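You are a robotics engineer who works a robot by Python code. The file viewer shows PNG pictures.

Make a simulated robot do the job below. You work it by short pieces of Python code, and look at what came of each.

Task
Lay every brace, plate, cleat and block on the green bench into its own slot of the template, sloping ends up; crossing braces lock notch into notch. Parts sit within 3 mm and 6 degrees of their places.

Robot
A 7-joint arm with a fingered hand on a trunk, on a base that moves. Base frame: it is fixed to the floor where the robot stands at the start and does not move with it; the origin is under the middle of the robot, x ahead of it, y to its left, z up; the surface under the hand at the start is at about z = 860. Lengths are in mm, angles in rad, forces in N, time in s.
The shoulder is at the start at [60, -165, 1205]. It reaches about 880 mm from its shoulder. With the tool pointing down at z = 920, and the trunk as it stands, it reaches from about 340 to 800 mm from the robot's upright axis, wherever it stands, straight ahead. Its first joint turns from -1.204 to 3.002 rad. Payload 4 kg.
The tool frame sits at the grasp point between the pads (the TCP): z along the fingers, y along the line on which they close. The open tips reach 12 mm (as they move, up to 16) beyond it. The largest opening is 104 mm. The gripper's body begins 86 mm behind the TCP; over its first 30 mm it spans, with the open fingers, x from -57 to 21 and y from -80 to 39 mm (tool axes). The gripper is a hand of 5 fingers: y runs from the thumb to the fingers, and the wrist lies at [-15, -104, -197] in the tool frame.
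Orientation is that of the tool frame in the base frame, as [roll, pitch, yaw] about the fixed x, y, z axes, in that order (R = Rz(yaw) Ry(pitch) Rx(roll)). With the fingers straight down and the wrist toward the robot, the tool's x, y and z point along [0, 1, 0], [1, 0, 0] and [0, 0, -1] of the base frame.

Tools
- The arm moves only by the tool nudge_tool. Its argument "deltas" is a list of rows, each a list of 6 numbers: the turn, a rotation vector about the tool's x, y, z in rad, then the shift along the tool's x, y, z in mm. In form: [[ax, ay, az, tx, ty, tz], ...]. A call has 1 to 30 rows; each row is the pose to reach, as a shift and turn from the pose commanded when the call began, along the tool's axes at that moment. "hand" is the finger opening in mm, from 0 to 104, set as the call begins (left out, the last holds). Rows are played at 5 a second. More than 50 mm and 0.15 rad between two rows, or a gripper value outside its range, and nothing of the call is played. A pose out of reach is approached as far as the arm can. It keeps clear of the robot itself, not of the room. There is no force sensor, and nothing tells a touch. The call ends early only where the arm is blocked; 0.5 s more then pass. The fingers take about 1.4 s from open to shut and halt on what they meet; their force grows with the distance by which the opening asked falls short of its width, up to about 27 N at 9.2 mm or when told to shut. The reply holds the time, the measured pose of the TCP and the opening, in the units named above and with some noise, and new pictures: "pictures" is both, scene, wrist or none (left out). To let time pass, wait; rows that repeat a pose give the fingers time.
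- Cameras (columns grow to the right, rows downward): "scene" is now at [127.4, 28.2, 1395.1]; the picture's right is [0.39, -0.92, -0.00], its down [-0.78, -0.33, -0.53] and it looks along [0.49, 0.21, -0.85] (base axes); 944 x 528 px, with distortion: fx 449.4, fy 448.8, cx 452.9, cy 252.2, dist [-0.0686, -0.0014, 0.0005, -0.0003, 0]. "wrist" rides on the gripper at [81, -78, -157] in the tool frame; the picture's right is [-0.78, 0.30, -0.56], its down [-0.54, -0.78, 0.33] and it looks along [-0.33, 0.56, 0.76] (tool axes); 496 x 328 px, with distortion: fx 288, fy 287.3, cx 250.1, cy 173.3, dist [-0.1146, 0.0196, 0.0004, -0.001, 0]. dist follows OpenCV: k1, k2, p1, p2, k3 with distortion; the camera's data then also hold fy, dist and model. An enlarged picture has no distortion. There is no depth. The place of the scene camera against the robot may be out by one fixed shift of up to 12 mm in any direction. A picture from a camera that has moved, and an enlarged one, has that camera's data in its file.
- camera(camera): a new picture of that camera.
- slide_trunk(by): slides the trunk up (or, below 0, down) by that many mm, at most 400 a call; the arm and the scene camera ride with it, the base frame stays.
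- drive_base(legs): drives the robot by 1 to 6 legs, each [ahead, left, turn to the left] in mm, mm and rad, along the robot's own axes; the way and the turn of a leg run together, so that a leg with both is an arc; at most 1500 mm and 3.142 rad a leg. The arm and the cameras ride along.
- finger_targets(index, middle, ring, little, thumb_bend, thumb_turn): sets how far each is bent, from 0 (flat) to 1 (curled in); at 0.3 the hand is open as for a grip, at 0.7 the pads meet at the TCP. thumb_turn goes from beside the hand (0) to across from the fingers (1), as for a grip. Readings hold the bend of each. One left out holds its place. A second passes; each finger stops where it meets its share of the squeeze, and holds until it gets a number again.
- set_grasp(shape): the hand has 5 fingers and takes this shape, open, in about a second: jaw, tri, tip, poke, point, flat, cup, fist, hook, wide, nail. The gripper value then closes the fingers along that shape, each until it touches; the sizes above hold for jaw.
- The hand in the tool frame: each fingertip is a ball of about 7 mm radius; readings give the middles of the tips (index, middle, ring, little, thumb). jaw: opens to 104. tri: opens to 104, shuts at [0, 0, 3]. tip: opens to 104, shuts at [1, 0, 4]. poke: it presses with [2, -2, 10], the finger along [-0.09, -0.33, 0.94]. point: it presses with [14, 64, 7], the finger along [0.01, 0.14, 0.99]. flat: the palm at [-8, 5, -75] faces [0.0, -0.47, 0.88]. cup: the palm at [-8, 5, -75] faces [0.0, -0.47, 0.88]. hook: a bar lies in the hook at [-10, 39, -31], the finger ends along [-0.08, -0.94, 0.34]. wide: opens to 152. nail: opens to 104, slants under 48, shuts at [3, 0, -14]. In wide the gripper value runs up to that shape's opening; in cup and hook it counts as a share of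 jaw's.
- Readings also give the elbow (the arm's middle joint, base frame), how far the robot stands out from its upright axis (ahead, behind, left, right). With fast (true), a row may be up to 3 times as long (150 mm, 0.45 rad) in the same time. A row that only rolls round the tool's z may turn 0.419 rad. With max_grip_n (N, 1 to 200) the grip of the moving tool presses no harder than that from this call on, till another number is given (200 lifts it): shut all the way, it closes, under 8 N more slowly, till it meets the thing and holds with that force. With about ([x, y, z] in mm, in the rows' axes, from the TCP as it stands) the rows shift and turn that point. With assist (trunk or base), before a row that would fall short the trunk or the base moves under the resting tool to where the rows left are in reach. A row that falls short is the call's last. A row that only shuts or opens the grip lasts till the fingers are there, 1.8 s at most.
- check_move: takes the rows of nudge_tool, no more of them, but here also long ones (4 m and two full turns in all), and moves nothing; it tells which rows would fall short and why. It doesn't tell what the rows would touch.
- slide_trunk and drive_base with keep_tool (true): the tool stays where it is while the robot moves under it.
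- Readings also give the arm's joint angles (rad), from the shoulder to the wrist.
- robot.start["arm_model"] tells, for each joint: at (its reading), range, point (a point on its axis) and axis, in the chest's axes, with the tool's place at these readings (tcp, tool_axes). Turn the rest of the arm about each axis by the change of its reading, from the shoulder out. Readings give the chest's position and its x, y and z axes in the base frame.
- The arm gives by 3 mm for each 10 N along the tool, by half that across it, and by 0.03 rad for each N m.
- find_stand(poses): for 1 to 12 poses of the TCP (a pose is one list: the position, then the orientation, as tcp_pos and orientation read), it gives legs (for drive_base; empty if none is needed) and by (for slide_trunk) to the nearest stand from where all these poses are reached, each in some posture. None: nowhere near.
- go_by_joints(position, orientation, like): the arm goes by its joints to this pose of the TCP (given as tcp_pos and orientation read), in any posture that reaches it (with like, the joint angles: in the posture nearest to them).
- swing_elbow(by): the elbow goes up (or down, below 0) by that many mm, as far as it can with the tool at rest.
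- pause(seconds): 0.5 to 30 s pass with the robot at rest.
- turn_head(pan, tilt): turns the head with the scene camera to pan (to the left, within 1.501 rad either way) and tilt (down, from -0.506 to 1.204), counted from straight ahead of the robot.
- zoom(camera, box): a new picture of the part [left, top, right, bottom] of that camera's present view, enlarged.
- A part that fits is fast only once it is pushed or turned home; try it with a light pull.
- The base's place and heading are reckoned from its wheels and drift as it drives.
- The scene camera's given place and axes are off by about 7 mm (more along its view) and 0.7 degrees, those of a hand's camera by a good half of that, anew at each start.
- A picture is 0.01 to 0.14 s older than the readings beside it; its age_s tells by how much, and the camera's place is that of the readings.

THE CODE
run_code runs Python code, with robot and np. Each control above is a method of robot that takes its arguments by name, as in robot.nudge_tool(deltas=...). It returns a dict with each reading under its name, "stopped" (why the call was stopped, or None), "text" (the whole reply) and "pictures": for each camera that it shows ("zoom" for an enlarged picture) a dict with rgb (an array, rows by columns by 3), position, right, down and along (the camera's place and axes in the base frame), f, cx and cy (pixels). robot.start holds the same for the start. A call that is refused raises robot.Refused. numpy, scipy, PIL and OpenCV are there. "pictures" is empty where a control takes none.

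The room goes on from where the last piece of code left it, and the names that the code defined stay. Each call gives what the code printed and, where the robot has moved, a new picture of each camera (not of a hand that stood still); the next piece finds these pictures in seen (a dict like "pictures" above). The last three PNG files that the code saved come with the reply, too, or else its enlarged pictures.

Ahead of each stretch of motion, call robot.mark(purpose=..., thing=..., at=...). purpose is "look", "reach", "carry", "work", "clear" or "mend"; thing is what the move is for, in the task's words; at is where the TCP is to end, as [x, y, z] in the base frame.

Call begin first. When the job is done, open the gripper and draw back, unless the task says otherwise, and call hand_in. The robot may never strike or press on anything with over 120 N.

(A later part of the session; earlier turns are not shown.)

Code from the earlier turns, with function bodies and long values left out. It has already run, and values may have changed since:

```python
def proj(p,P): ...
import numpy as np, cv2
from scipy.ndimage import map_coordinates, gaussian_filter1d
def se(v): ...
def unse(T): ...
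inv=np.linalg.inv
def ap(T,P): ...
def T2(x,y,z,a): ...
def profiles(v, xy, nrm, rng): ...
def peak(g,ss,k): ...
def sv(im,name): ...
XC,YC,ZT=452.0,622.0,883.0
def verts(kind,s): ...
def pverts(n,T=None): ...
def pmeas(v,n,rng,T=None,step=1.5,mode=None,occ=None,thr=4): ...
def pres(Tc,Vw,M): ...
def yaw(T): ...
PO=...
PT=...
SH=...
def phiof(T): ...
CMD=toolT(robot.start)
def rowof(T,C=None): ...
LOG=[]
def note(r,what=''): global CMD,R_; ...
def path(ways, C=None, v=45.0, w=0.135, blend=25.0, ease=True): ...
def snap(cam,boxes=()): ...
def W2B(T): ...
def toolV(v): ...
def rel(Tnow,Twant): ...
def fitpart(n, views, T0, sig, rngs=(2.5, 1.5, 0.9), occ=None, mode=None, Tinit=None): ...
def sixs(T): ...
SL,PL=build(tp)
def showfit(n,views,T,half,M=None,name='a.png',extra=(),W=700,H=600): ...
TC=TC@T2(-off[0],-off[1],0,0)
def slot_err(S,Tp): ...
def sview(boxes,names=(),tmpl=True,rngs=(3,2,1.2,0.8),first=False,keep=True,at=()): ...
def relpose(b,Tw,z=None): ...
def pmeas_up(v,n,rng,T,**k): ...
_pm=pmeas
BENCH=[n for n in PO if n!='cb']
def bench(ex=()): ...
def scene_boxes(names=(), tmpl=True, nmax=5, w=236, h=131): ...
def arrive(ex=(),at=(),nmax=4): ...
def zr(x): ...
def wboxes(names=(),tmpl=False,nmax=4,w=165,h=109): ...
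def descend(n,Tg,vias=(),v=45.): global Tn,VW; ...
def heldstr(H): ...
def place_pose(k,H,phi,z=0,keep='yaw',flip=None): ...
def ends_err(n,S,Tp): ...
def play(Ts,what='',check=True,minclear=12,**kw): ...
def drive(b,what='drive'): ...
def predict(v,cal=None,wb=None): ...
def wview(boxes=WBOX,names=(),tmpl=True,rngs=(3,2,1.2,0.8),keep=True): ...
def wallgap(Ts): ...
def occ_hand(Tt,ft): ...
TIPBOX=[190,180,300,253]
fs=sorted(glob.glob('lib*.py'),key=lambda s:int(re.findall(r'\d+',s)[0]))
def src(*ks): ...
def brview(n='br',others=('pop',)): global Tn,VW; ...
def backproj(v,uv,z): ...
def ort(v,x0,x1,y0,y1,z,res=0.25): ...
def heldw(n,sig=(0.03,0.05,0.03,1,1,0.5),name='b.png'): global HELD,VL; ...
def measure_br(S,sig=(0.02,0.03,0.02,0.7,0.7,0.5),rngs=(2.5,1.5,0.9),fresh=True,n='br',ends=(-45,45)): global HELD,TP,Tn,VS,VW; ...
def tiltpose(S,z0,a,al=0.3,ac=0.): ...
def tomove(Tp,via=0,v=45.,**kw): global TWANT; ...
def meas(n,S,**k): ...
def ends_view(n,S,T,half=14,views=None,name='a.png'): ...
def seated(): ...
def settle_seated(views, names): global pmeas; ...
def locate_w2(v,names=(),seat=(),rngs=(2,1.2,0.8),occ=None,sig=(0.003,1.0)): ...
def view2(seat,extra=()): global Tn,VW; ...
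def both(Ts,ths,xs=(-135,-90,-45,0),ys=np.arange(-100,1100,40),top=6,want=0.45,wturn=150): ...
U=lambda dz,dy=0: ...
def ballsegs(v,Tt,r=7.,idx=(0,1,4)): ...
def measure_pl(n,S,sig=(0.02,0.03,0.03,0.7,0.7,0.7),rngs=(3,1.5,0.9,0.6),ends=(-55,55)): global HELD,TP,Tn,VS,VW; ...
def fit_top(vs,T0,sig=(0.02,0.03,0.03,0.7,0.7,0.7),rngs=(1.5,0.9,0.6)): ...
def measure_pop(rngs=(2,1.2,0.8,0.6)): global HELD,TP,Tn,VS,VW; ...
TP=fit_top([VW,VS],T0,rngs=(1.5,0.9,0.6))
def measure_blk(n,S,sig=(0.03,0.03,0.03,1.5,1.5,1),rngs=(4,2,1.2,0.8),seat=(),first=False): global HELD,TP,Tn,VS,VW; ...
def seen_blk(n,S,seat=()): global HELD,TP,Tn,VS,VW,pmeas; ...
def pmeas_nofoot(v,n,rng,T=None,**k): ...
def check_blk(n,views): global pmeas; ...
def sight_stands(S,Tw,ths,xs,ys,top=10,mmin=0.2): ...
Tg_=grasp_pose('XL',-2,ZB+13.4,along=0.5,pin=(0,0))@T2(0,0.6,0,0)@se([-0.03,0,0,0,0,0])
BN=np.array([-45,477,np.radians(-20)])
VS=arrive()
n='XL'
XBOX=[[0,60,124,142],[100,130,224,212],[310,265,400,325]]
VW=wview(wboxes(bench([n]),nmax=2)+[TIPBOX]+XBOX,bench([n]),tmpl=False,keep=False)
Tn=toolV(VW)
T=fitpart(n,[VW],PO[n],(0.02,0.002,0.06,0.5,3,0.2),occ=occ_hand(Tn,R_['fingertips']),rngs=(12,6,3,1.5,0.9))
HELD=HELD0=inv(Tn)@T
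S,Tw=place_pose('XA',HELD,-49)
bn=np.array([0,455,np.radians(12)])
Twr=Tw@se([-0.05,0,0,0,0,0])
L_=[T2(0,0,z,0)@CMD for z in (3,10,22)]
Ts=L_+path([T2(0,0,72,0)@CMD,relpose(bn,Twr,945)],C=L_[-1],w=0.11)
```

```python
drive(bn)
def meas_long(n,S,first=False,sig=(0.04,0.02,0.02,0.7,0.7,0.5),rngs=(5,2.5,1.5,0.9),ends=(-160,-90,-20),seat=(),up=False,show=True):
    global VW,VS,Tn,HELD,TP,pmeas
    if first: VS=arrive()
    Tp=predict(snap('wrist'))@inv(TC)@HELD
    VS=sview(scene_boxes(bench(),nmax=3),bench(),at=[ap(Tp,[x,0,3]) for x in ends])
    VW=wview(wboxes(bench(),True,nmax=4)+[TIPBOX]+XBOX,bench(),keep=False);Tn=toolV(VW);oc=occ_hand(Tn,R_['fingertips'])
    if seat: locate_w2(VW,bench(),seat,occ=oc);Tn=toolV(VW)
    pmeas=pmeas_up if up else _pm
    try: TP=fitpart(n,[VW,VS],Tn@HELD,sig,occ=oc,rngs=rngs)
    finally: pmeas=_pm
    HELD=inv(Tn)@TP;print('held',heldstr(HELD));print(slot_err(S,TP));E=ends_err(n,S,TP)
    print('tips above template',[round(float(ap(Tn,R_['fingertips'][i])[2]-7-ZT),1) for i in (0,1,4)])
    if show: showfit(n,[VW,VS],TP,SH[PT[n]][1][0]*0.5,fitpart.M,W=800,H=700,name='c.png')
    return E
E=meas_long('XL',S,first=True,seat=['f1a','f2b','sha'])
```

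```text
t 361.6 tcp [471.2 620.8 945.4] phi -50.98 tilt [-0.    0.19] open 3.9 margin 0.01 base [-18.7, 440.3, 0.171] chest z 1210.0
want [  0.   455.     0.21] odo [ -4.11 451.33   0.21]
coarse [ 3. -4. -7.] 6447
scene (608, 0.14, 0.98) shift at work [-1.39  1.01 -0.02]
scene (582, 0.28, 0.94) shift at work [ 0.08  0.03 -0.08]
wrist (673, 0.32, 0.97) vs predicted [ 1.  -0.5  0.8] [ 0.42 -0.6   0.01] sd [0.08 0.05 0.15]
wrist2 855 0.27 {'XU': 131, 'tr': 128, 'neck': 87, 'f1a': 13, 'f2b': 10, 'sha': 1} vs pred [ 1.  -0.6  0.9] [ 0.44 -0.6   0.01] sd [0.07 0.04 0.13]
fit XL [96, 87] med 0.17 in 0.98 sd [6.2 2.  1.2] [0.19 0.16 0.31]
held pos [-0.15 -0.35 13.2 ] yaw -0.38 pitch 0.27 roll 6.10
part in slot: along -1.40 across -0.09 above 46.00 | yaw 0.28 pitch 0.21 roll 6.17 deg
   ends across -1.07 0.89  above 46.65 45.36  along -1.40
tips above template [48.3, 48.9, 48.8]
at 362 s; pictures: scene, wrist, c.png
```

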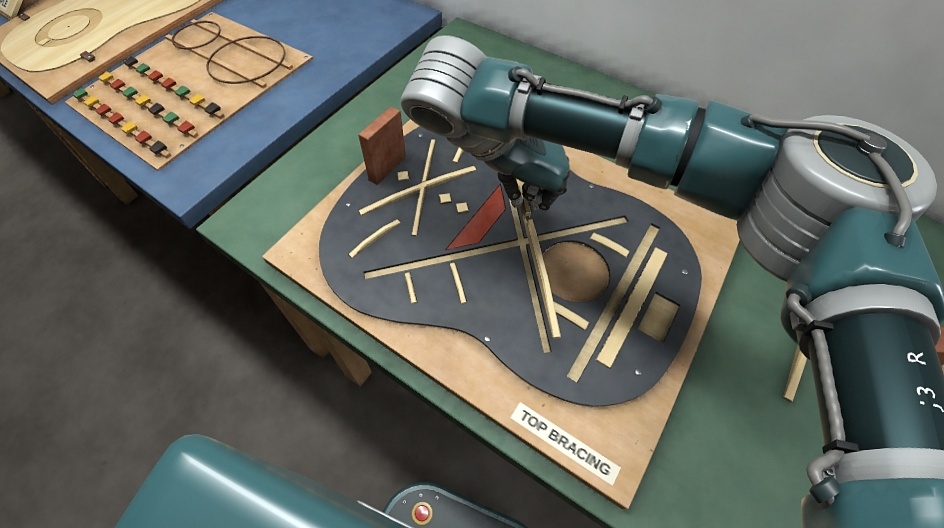

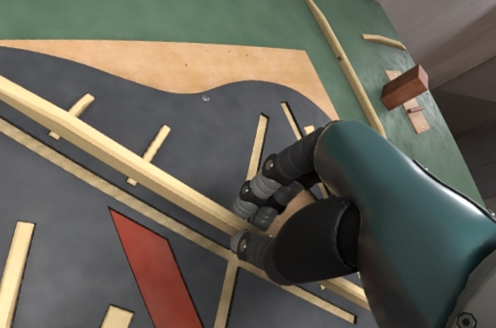

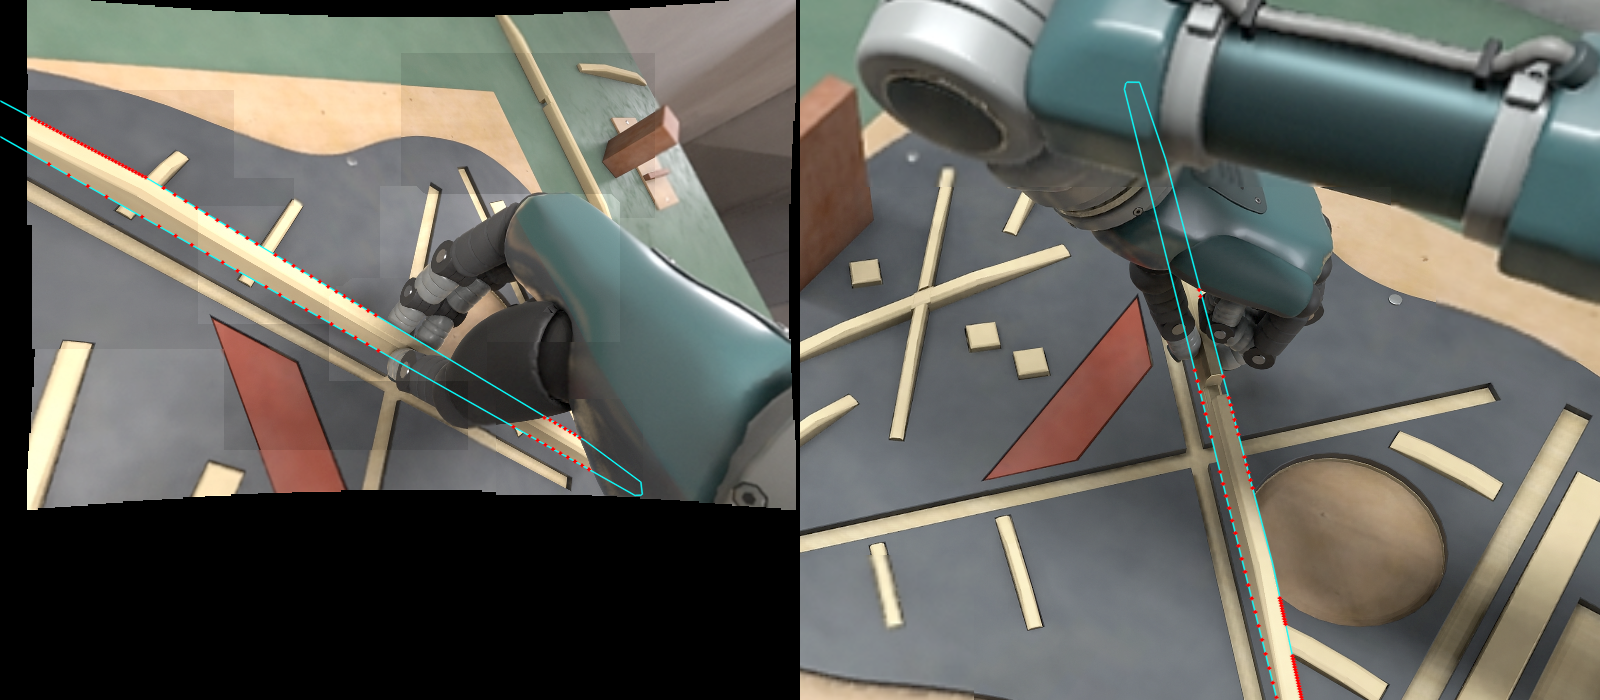

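```python
def lp(S,z0,a,roll=0.,al=0.,ac=0.,yw=0.): return S@T2(al,ac,z0,np.radians(yw))@se([0,np.radians(a),0,0,0,0])@se([np.radians(roll),0,0,0,0,0])
tomove(lp(S,7,-0.9,3),via=14,v=20)
E=meas_long('XL',S,rngs=(2.5,1.5,0.9,0.6),sig=(0.02,0.01,0.01,0.5,0.5,0.4),seat=['f1a','f2b']);print(R_['joint angles']);ends_view('XL',S,TP,half=18,views=(('scene',VS),))
```

```text
err rot [ 2.1  1.8 -3.7] pos [-0.62  0.96  0.04]
t 363.3 tcp [471.7 621.1 906.4] phi -51.11 tilt [ 2.85 -1.43] open 4.2 margin 0.04 base [-18.6, 440.3, 0.171] chest z 1210.0
scene (513, 0.22, 0.94) shift at work [ 0.09  0.06 -0.26]
wrist (525, 0.34, 0.94) vs predicted [-1.2  1.  -0.9] [0.94 1.27 0.51] sd [0.13 0.08 0.19]
wrist2 660 0.29 {'XU': 154, 'tr': 125, 'neck': 86, 'f1a': 31, 'f2b': 14} vs pred [-1.   0.5 -0.8] [1.03 1.25 0.43] sd [0.09 0.05 0.12]
fit XL [59, 84] med 0.20 in 0.99 sd [12.2  3.1  1.8] [0.23 0.24 0.28]
held pos [-0.46 -0.36 13.15] yaw -0.38 pitch 0.49 roll 5.92
part in slot: along -0.14 across 0.10 above 6.42 | yaw 0.27 pitch -0.73 roll 2.96 deg
   ends across -0.76 0.95  above 3.93 8.92  along -0.14
tips above template [9.4, 9.6, 9.2]
[1.424, -0.054, -1.74, 1.424, 1.037, -1.963, 2.525]
at 363 s; pictures: scene, wrist, c.png, a.png
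```

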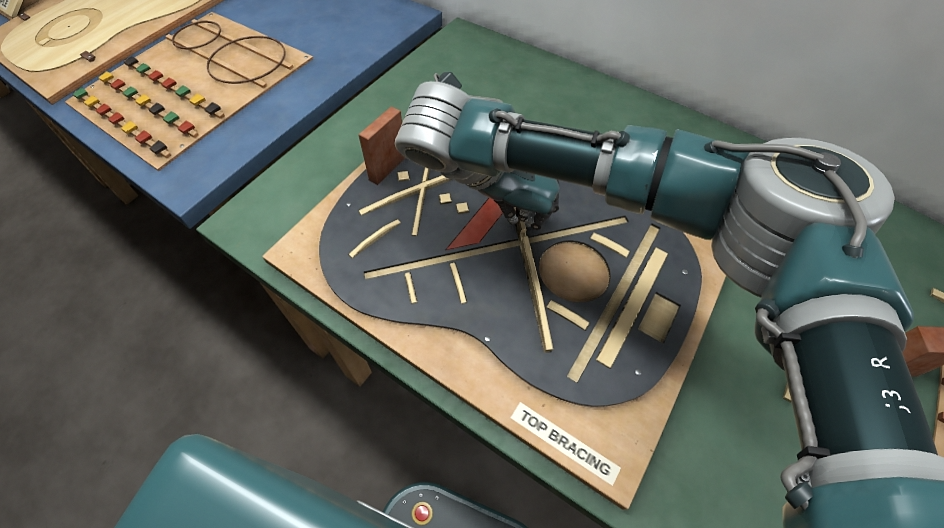

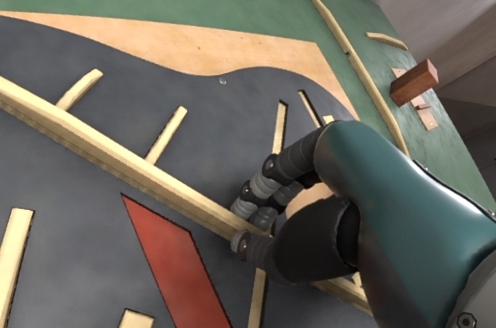

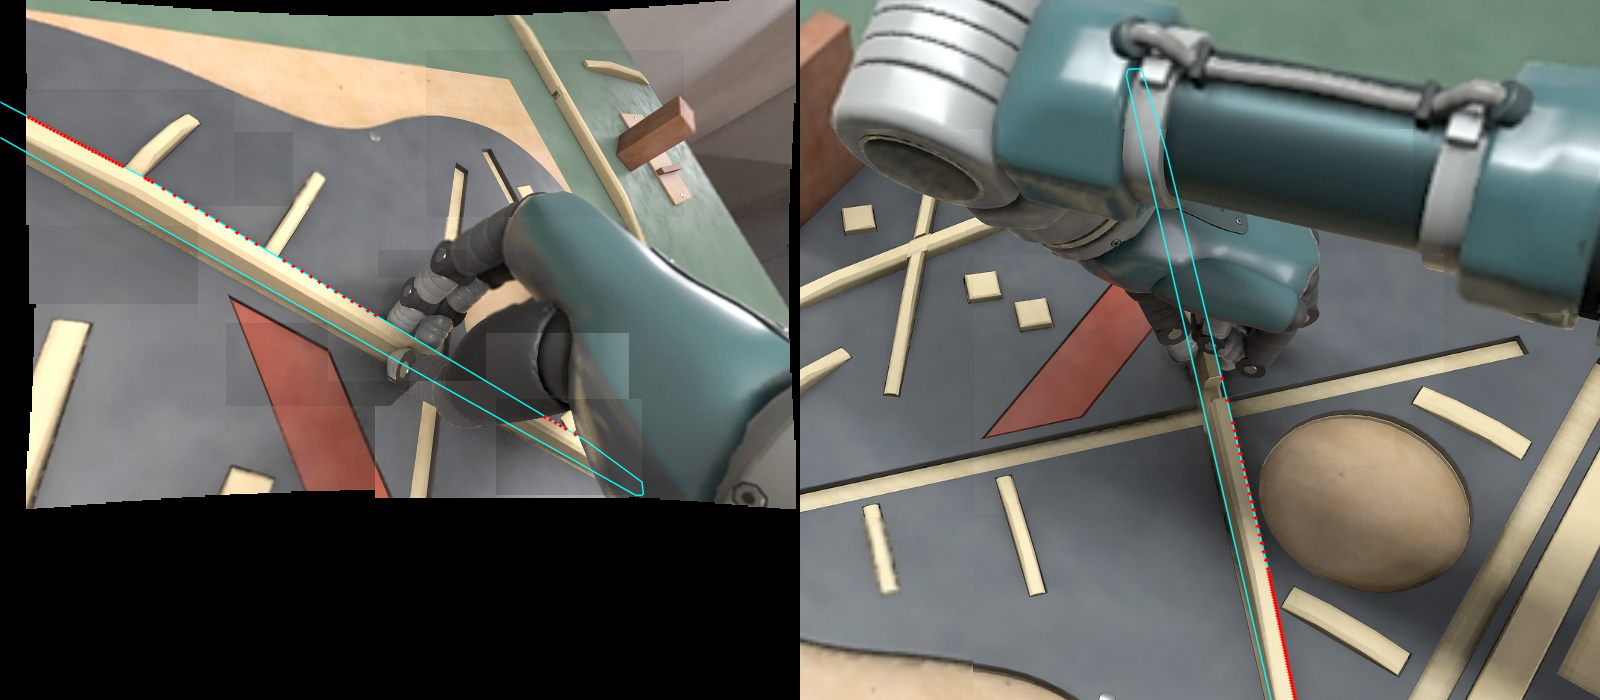

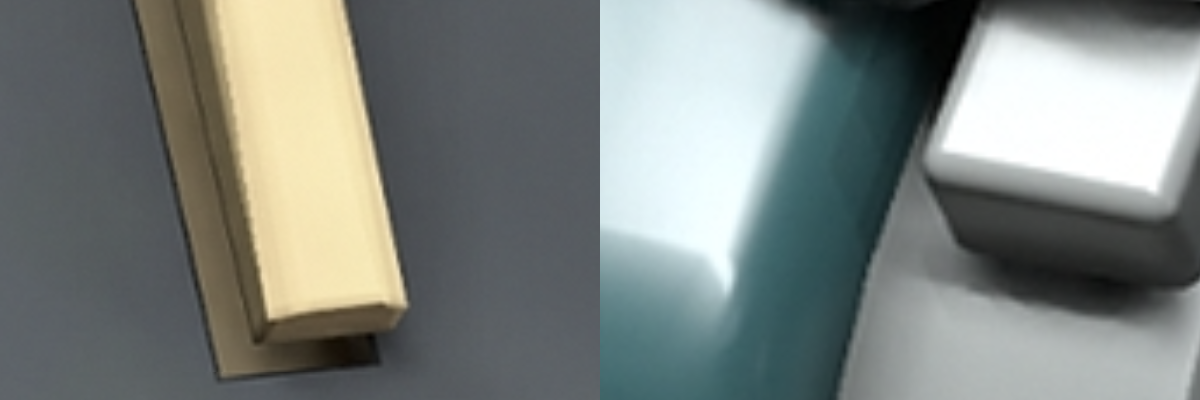

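```python
play([rel(Tn,lp(S,z,-0.75,3,al=0.1)@inv(HELD)) for z in (5.6,3.4,1.4,-0.2)],'slot XL')
E=meas_long('XL',S,rngs=(2.5,1.5,0.9,0.6),sig=(0.02,0.01,0.01,0.5,0.5,0.4),seat=['f1a','f2b'],up=True);print(R_['joint angles'])
def strip(n,S,T,pts,name='a.png',half=18):
    row=[]
    for cam,x in pts:
        v=VW if cam=='wrist' else VS;P=ap(T,[x,0,2]);u=proj(v.full,ap(v.G@inv(v.T),P))[0];Wd,Ht=(496,328) if cam=='wrist' else (944,528);w,h=(83,55) if cam=='wrist' else (157,88)
        if 0<u[0]<Wd and 0<u[1]<Ht:
            l=int(np.clip(u[0]-w/2,0,Wd-w));t=int(np.clip(u[1]-h/2,0,Ht-h));v.add(robot.zoom(camera=cam,box=[l,t,l+w,t+h])['pictures']['zoom'])
        row.append(np.asarray(v.crop(P,half,W=400,H=400)))
    sv(np.concatenate(row,1).astype(np.uint8),name)
strip('XL',S,TP,[('scene',-188),('scene',-35),('wrist',40),('wrist',130)])
```

```text
err rot [-0.8 -0.4  2.6] pos [-0.27 -0.56 -2.06]
t 364.3 tcp [471.3 621.5 901.8] phi -51.51 tilt [ 2.84 -1.45] open 3.5 margin 0.05 base [-18.6, 440.3, 0.171] chest z 1210.1
scene (554, 0.35, 0.94) shift at work [ 0.18  0.03 -0.29]
wrist (518, 0.34, 0.91) vs predicted [ 1.3  0.6 -0.9] [-0.03  1.43 -0.41] sd [0.12 0.09 0.18]
wrist2 646 0.29 {'XU': 154, 'tr': 124, 'neck': 88, 'f1a': 30, 'f2b': 15} vs pred [ 1.4  0.3 -0.8] [ 0.03  1.41 -0.47] sd [0.08 0.06 0.11]
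fit XL [3, 24] med 2.72 in 0.37 sd [18.7  7.2  2.7] [0.5  0.47 0.38]
held pos [-0.45 -0.75 13.21] yaw 0.05 pitch 0.38 roll 5.37
part in slot: along -0.67 across 0.16 above 1.19 | yaw -0.67 pitch -0.87 roll 2.40 deg
   ends across 2.48 -2.17  above -1.71 4.09  along -0.67
tips above template [3.6, 4.4, 4.7]
[1.414, -0.056, -1.744, 1.414, 1.031, -1.96, 2.531]
at 364 s; pictures: scene, wrist, c.png, a.png
```

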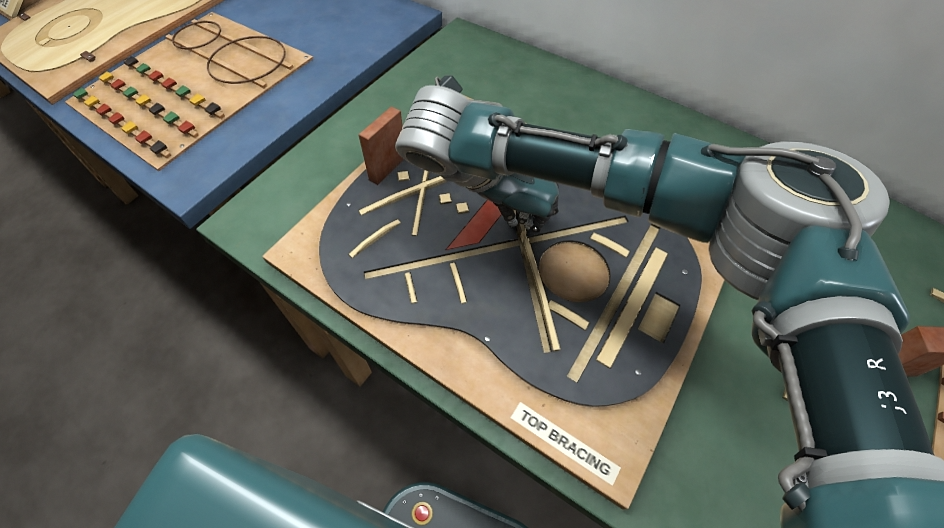

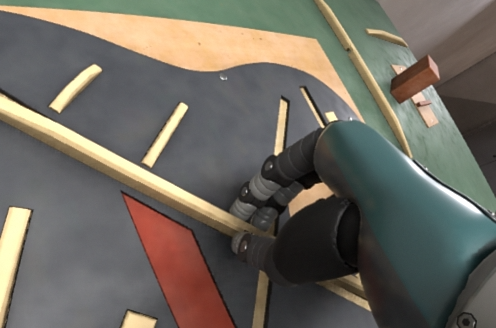

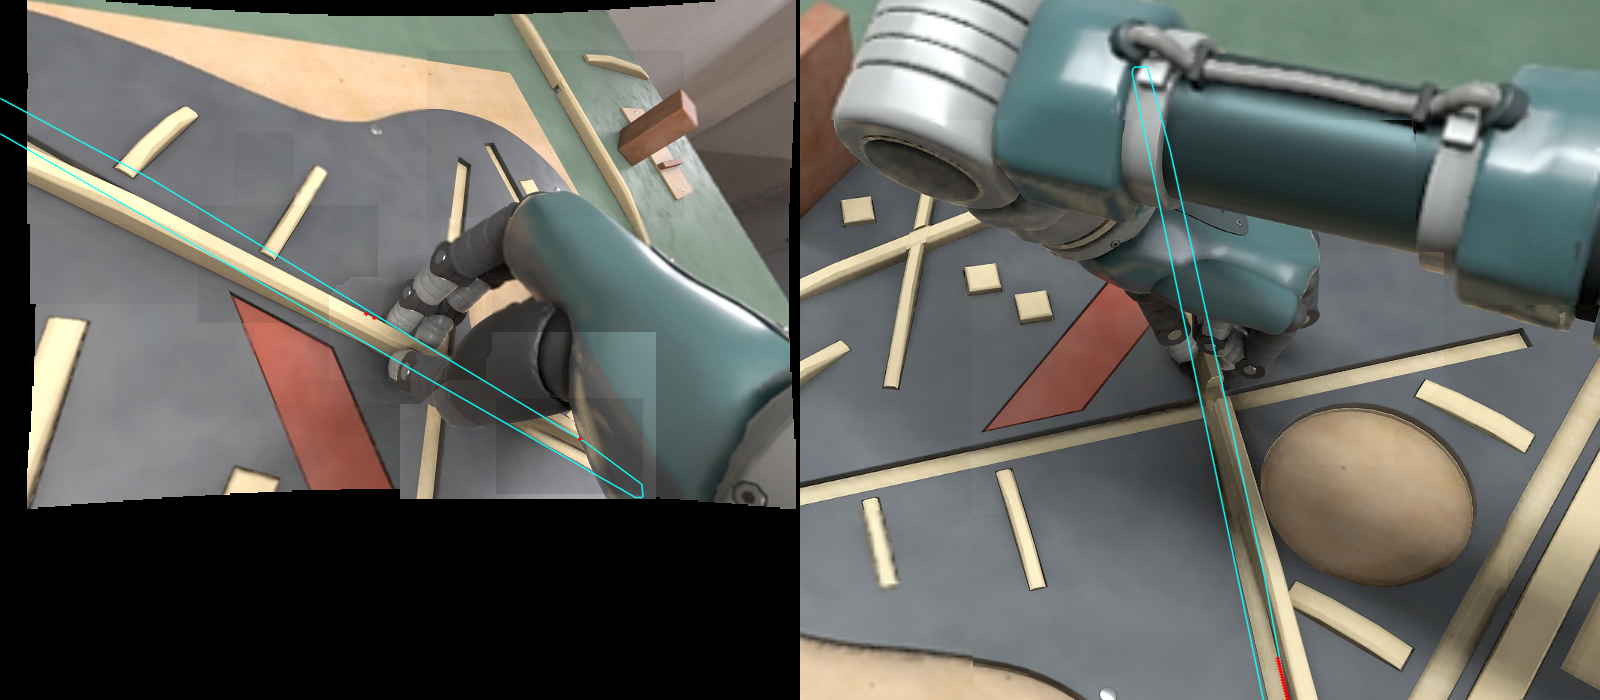

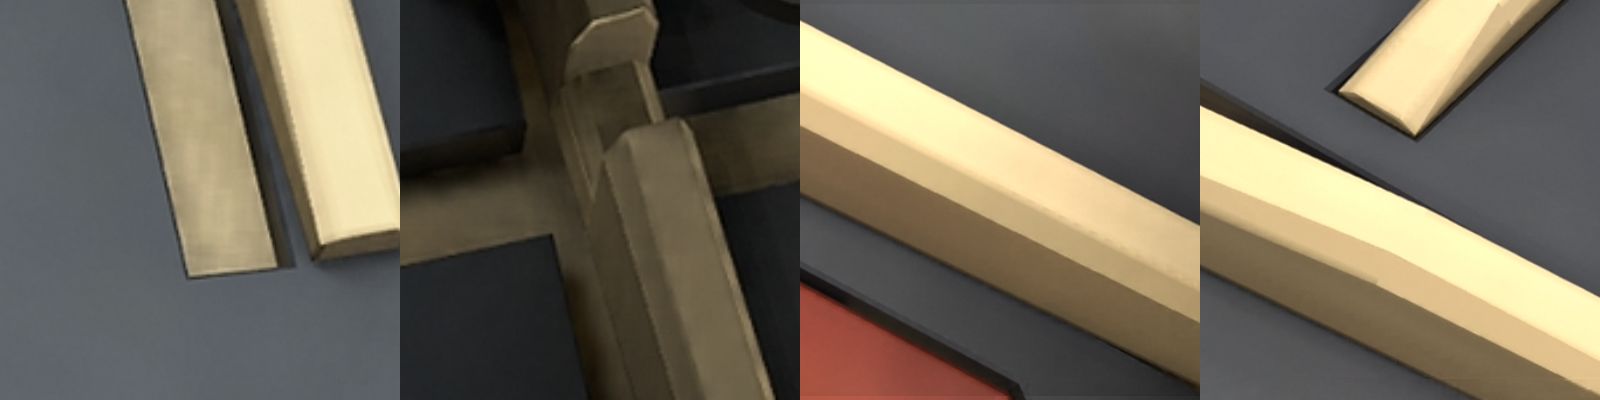

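```python
print(R_['fingertips'],R_['bend'],[ (l[0],l[1]['fingertips'][0],l[1]['fingertips'][1],l[1]['fingertips'][4]) for l in LOG[-4:]])
oc=occ_hand(Tn,R_['fingertips'])
T0=lp(S,0.8,0,5,ac=0,yw=3.3)
TP=fitpart('XL',[VW,VS],T0,(0.06,0.01,0.03,1,1,1),occ=oc,rngs=(3,1.5,0.9,0.6));HELD=inv(Tn)@TP;print(heldstr(HELD));print(slot_err(S,TP));E=ends_err('XL',S,TP)
showfit('XL',[VW,VS],TP,195,fitpart.M,W=800,H=700,name='c.png')
sv(np.concatenate([np.asarray(v.crop(ap(Tn,[0,0,5]),32,W=700,H=560)) for v in (VW,VS)],1).astype(np.uint8),'a.png')
```

```text
[[8.9, 7.7, 4.4], [-9.0, 9.8, 3.3], [-25.8, -3.9, -65.3], [-36.0, -5.3, -71.3], [-2.0, -10.3, 2.2]] [0.69, 0.68, 1.0, 1.0, 0.69, 1.0] [('carry XL', [9.1, 9.6, 3.9], [-9.0, 9.8, 3.3], [-0.3, -8.9, 3.4]), ('drive', [9.1, 9.6, 3.9], [-9.0, 9.8, 3.3], [-0.3, -8.9, 3.4]), ('slot', [9.1, 9.0, 3.8], [-9.0, 9.8, 3.3], [-0.2, -9.7, 2.9]), ('slot XL', [8.9, 7.7, 4.4], [-9.0, 9.8, 3.3], [-2.0, -10.3, 2.2])]
fit XL [75, 86] med 0.28 in 0.98 sd [7.1 2.9 1.3] [0.24 0.2  0.42]
pos [ 1.04 -0.61 13.16] yaw -3.75 pitch 1.08 roll 3.97
part in slot: along 0.82 across -0.00 above 1.28 | yaw 3.09 pitch -0.19 roll 1.00 deg
   ends across -10.48 10.47  above 0.53 2.03  along 0.82
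at 364 s; pictures: c.png, a.png
```

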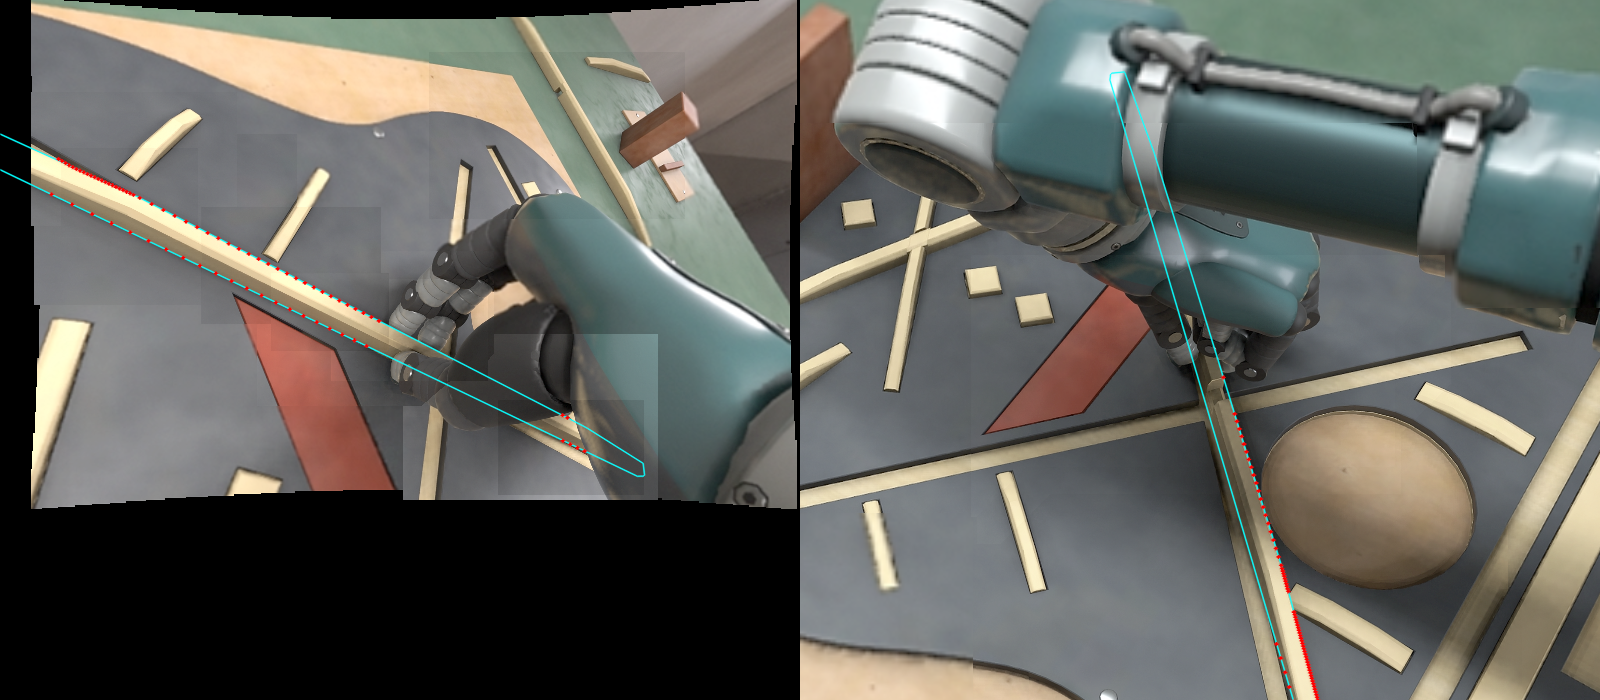

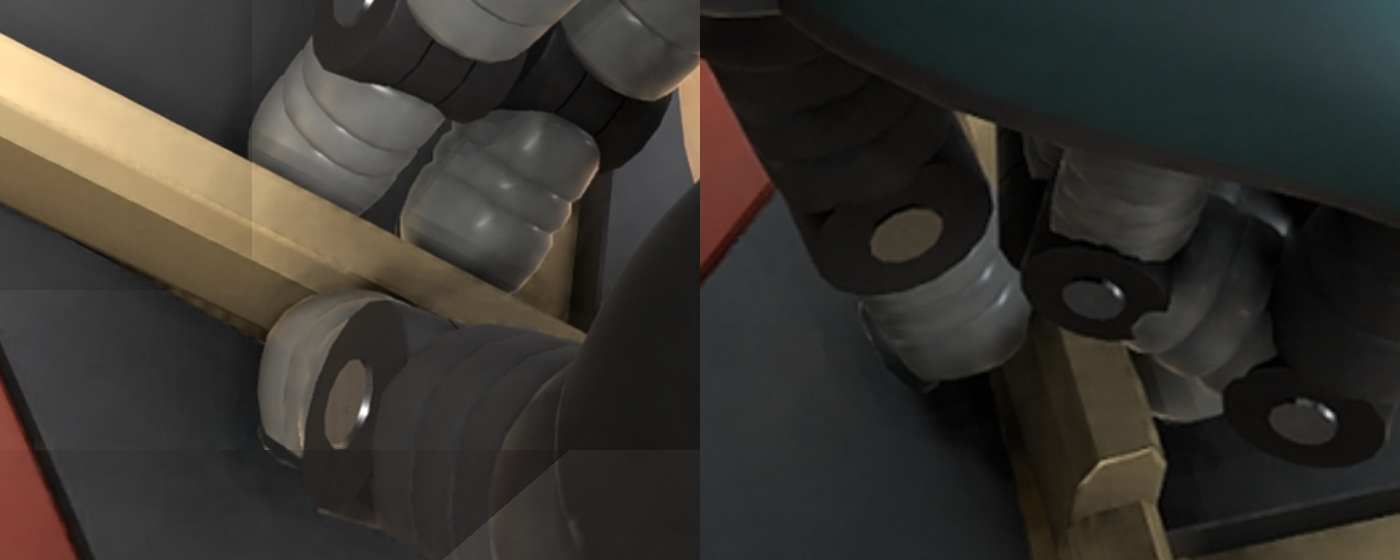

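```python
robot.mark(purpose='mend',thing='brace',at=zr(CMD[:3,3]))
Hs=HELD.copy()
play([T2(0,0,3.5,0)@CMD,rel(Tn,lp(S,6.5,-0.5,2,al=0.3,yw=1.5)@inv(HELD)),rel(Tn,lp(S,6.2,-0.7,2,al=0.2)@inv(HELD))],'realign XL')
def meas_wide(n,S,seat,yaws=(-3,-2,-1,0,1,2,3),up=False,ends=(-160,-90,-20)):
    global VW,VS,Tn,HELD,TP,pmeas
    import io,contextlib
    Tp=predict(snap('wrist'))@inv(TC)@HELD
    VS=sview(scene_boxes(bench(),nmax=3),bench(),at=[ap(Tp,[x,0,3]) for x in ends])
    VW=wview(wboxes(bench(),True,nmax=4)+[TIPBOX]+XBOX,bench(),keep=False);Tn=toolV(VW);oc=occ_hand(Tn,R_['fingertips'])
    if seat: locate_w2(VW,bench(),seat,occ=oc);Tn=toolV(VW)
    best=None;pmeas=pmeas_up if up else _pm
    try:
        for y in yaws:
            with contextlib.redirect_stdout(io.StringIO()):
                T=fitpart(n,[VW,VS],Tn@HELD,(0.03,0.012,0.05,0.7,0.7,0.5),occ=oc,rngs=(2.5,1.5,0.9,0.6),Tinit=Tn@HELD@T2(0,0,0,np.radians(y)))
            sc_=sum((abs(pres(v.T,pverts(n,T),M))<1.2).sum() for v,M in zip([VW,VS],fitpart.M))
            if best is None or sc_>best[0]+2: best=(sc_,T,fitpart.M,y)
    finally: pmeas=_pm
    TP=best[1];HELD=inv(Tn)@TP;print('score',best[0],'init',best[3],'held',heldstr(HELD));print(slot_err(S,TP));E=ends_err(n,S,TP)
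    print('tips above template',[round(float(ap(Tn,R_['fingertips'][i])[2]-7-ZT),1) for i in (0,1,4)],[R_['fingertips'][i] for i in (0,1,4)])
    showfit(n,[VW,VS],TP,SH[PT[n]][1][0]*0.5,best[2],W=700,H=600,name='c.png');return E
E=meas_wide('XL',S,['f1a','f2b'],yaws=(0,-1,1,-2,2,-3,3))
strip('XL',S,TP,[('scene',-188),('scene',-35),('wrist',40),('wrist',130)])
```

```text
err rot [-5.2 -1.2  2.8] pos [-0.49  0.36  3.51]
t 365.2 tcp [470.8 620.3 903.2] phi -54.77 tilt [ 2.6 -0.8] open 3.0 margin 0.03 base [-18.6, 440.3, 0.171] chest z 1210.0
scene (518, 0.21, 0.92) shift at work [ 0.06 -0.01 -0.26]
wrist (529, 0.34, 0.91) vs predicted [ 0.4  1.  -1.2] [-0.21  0.32 -0.56] sd [0.12 0.09 0.18]
wrist2 642 0.29 {'XU': 140, 'tr': 121, 'neck': 95, 'f1a': 17, 'f2b': 13} vs pred [ 0.5  0.8 -1.1] [-0.19  0.32 -0.58] sd [0.09 0.06 0.12]
score 146 init 0 held pos [ 1.25 -0.67 13.4 ] yaw -3.23 pitch 0.66 roll 3.99
part in slot: along 0.27 across -0.51 above 4.56 | yaw -0.50 pitch -1.13 roll 1.78 deg
   ends across 1.26 -2.29  above 0.75 8.38  along 0.27
tips above template [7.1, 7.7, 7.3] [[8.9, 7.7, 4.4], [-9.0, 9.8, 3.3], [0.4, -9.6, 3.3]]
at 365 s; pictures: scene, wrist, c.png, a.png
```

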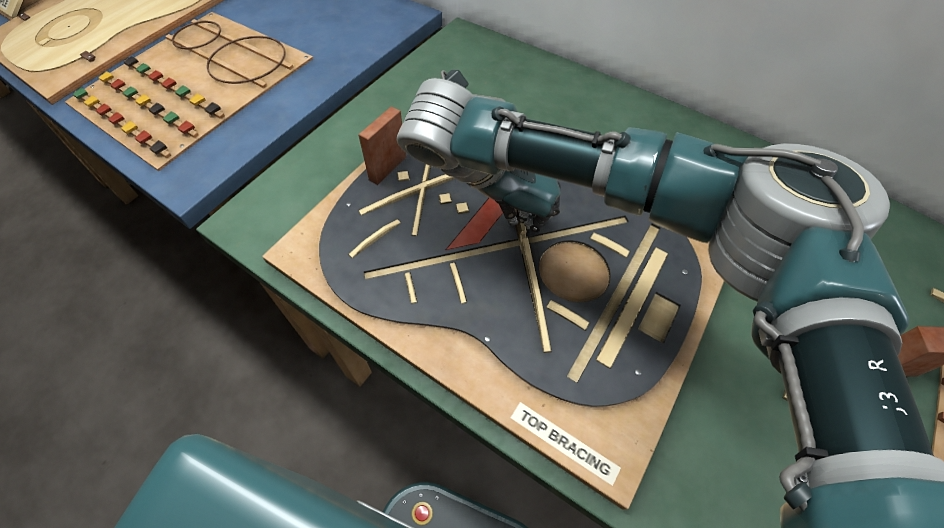

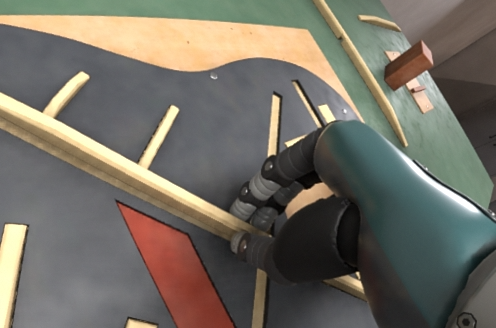

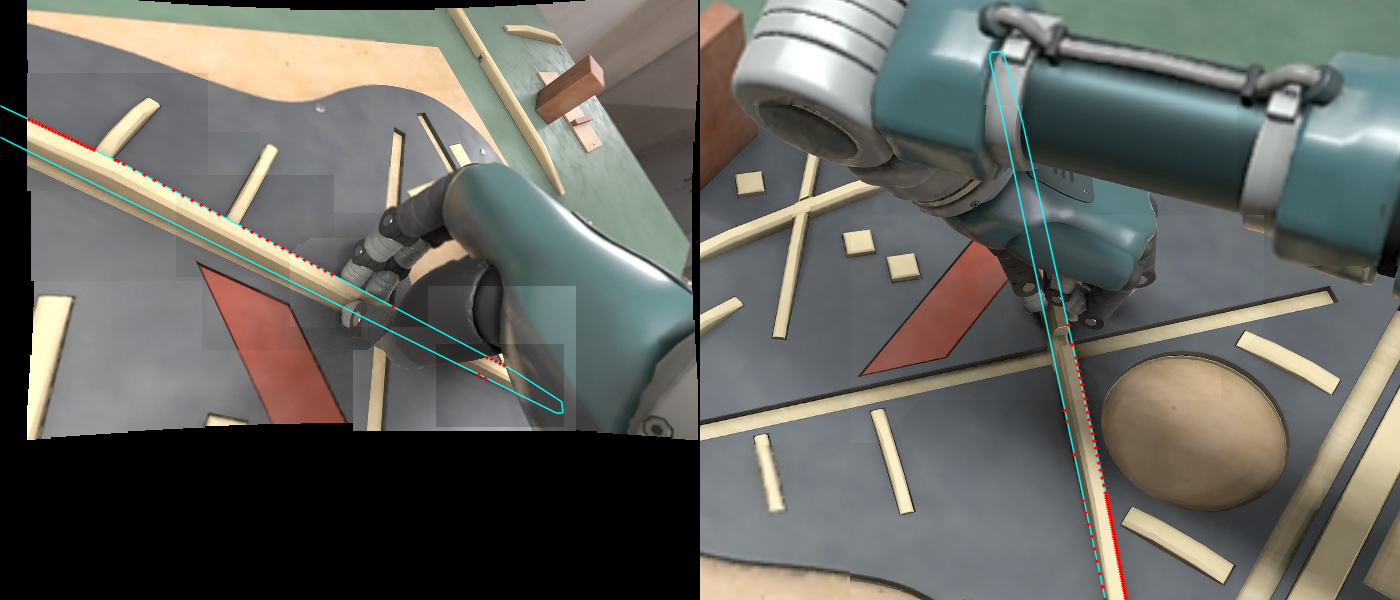

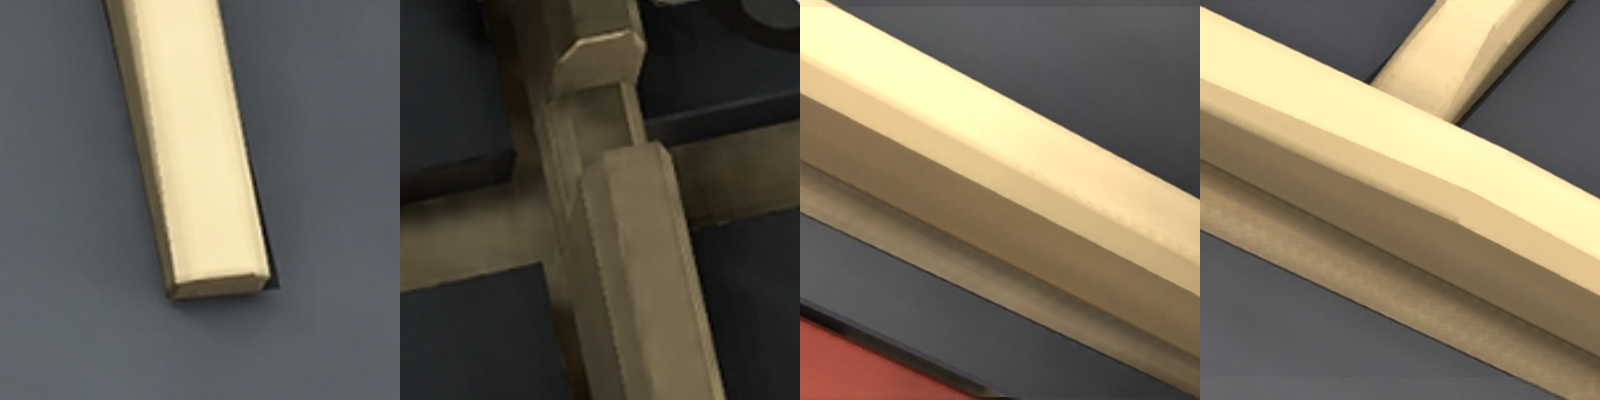

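```python
import cv2
def endcrop(n,k,S,T,v,sgn=-1,half=9,W=900,H=700):
    L=SH[PT[n]][1][0]/2;P=ap(T,[sgn*(L-2),0,1]);im=np.asarray(v.crop(P,half,W=W,H=H)).astype(np.uint8)
    V=pverts(n,T);Vl=verts(*SH[PT[n]]);e=np.where(abs(Vl[:,0]-sgn*L)<1e-6)[0]
    s=SL[k];a,b=s[3]/2+0.62,s[4]/2+0.62;Sk=T2(s[0],s[1],ZT,s[2]);C=ap(Sk,[[-a,-b,0],[-a,b,0],[a,b,0],[a,-b,0]])
    return im,V[e],C
import types
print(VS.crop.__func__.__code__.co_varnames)
im=VS.crop(ap(TP,[-192,0,1]),9,W=900,H=700,segs=[],pts=[]);print(type(im))
print([ (l) for f_ in fs for l in open(f_).read().split('\n') if 'def crop' in l or 'def uncrop' in l])
print(VS.last if not isinstance(VS.last,np.ndarray) else VS.last.shape)
sv(np.asarray(im).astype(np.uint8),'a.png')
```

```text
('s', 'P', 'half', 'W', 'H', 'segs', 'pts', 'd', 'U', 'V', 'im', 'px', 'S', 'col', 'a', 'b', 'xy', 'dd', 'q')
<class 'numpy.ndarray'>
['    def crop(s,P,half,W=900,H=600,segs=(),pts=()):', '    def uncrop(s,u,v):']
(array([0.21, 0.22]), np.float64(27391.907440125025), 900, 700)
at 365 s; pictures: a.png
```

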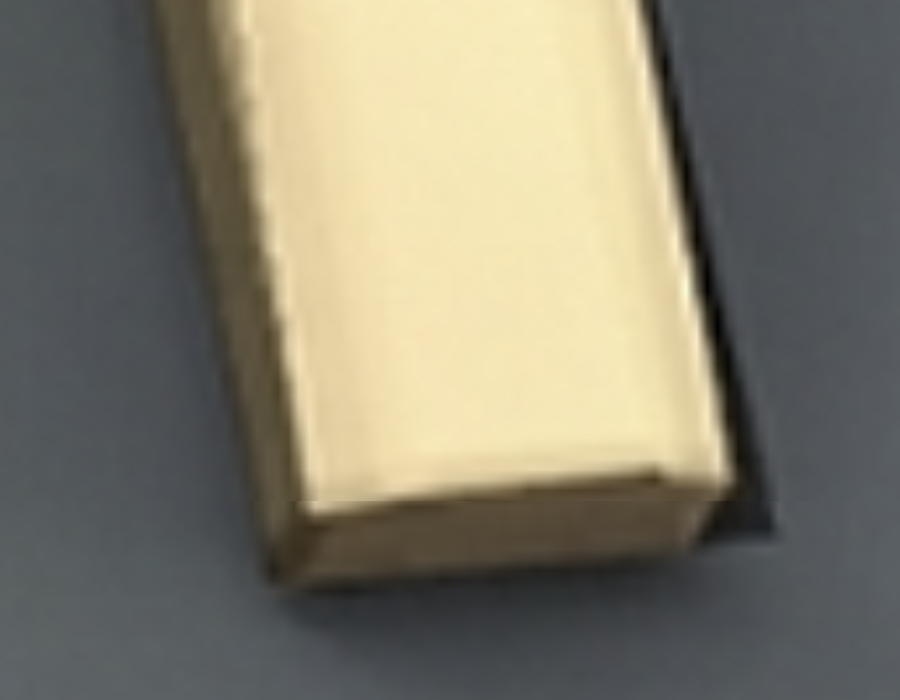

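```python
def bp(v,uv,h,S): return ap(inv(S),np.asarray(v.hit(np.array([v.uncrop(*uv)]).reshape(1,2),ZT+h)).reshape(3)).round(2)
for uv,h in (((777,538),0),((272,585),0),((695,550),0),((272,585),1),((695,550),1),((660,470),5),((735,487),4)): print(uv,h,bp(VS,uv,h,S))
print(SL['XA'][3]/2,SL['XA'][4]/2,SH['XL'][1][:2]/2)
```

```text
(777, 538) 0 [-195.64   -4.89    0.  ]
(272, 585) 0 [-195.49    5.35    0.  ]
(695, 550) 0 [-195.71   -3.21    0.  ]
(272, 585) 1 [-195.83    5.6     1.  ]
(695, 550) 1 [-196.04   -2.94    1.  ]
(660, 470) 5 [-195.69   -1.57    5.  ]
(735, 487) 4 [-195.86   -3.23    4.  ]
195.16697866480692 4.6310639413161505 [194.72   4.2 ]
at 365 s; pictures: none, as the robot has not moved
```

```python
def end_along(n,T,v,sgn=-1,rng=2.5):
    s=SH[PT[n]][1];L,he=s[0]/2,s[3]
    ys=np.linspace(-s[1]/2+s[5]*0.5+0.8,s[1]/2-s[5]*0.5-0.8,7);P=ap(T,[[sgn*L,y,he] for y in ys]);xy,dep=v.n(P)
    xo=v.n(ap(T,[[sgn*(L+1),y,he] for y in ys]))[0];t=xy[-1]-xy[0];t/=np.linalg.norm(t);nr=np.array([-t[1],t[0]]);nr*=np.sign((xo-xy)[0]@nr);per=((xo-xy)@nr)
    out=[]
    for idx,ss,pr,k,f in profiles(v,xy,np.tile(nr,(len(xy),1)),rng*per):
        gr=-gaussian_filter1d(pr.mean(2),1.5,axis=1,order=1)*2;s_,st,ok,j=peak(gr,ss,k);out+=list((s_/f/per[idx])[ok&(st>5)])
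    return sgn*np.median(out) if len(out)>2 else None
def fix_along(n,sgn=-1):
    global TP,HELD
    d=end_along(n,TP,VS,sgn)
    if d is None: print('no end');return None
    TP=TP@T2(d,0,0,0);HELD=inv(Tn)@TP;print('end shift %.2f'%d);return ends_err(n,S,TP)
fix_along('XL')
robot.mark(purpose='carry',thing='brace',at=zr(CMD[:3,3]))
play([rel(Tn,lp(S,4.6,-0.72,2,al=0.15)@inv(HELD))],'realign XL')
E=meas_wide('XL',S,['f1a','f2b'],yaws=(0,-1,1,-2,2,-3,3));E=fix_along('XL')
strip('XL',S,TP,[('scene',-188),('scene',-35),('wrist',40),('wrist',130)])
```

```text
end shift -1.38
   ends across 1.27 -2.27  above 0.73 8.35  along -1.11
err rot [-3.3 -0.8  0. ] pos [ 2.02  0.73 -0.87]
t 365.7 tcp [473.6 622.1 904.2] phi -54.24 tilt [ 2.23 -1.04] open 2.9 margin 0.03 base [-18.6, 440.3, 0.171] chest z 1210.0
scene (510, 0.2, 0.94) shift at work [ 0.16  0.   -0.18]
wrist (522, 0.35, 0.92) vs predicted [-0.2 -0.2 -0. ] [-0.35 -0.16  0.45] sd [0.13 0.09 0.19]
wrist2 630 0.3 {'XU': 141, 'tr': 122, 'neck': 93, 'f1a': 17, 'f2b': 14} vs pred [-0.2 -0.4  0. ] [-0.34 -0.16  0.46] sd [0.09 0.06 0.12]
score 138 init 1 held pos [-0.13 -0.5  13.53] yaw -3.20 pitch 0.68 roll 3.76
part in slot: along 0.72 across -0.65 above 4.00 | yaw -0.16 pitch -0.60 roll 1.64 deg
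   ends across -0.08 -1.22  above 1.98 6.02  along 0.72
tips above template [6.6, 7.4, 6.9] [[8.9, 7.7, 4.4], [-9.0, 9.8, 3.3], [0.4, -9.6, 3.3]]
end shift 0.06
   ends across -0.08 -1.22  above 1.98 6.02  along 0.78
at 366 s; pictures: scene, wrist, c.png, a.png
```

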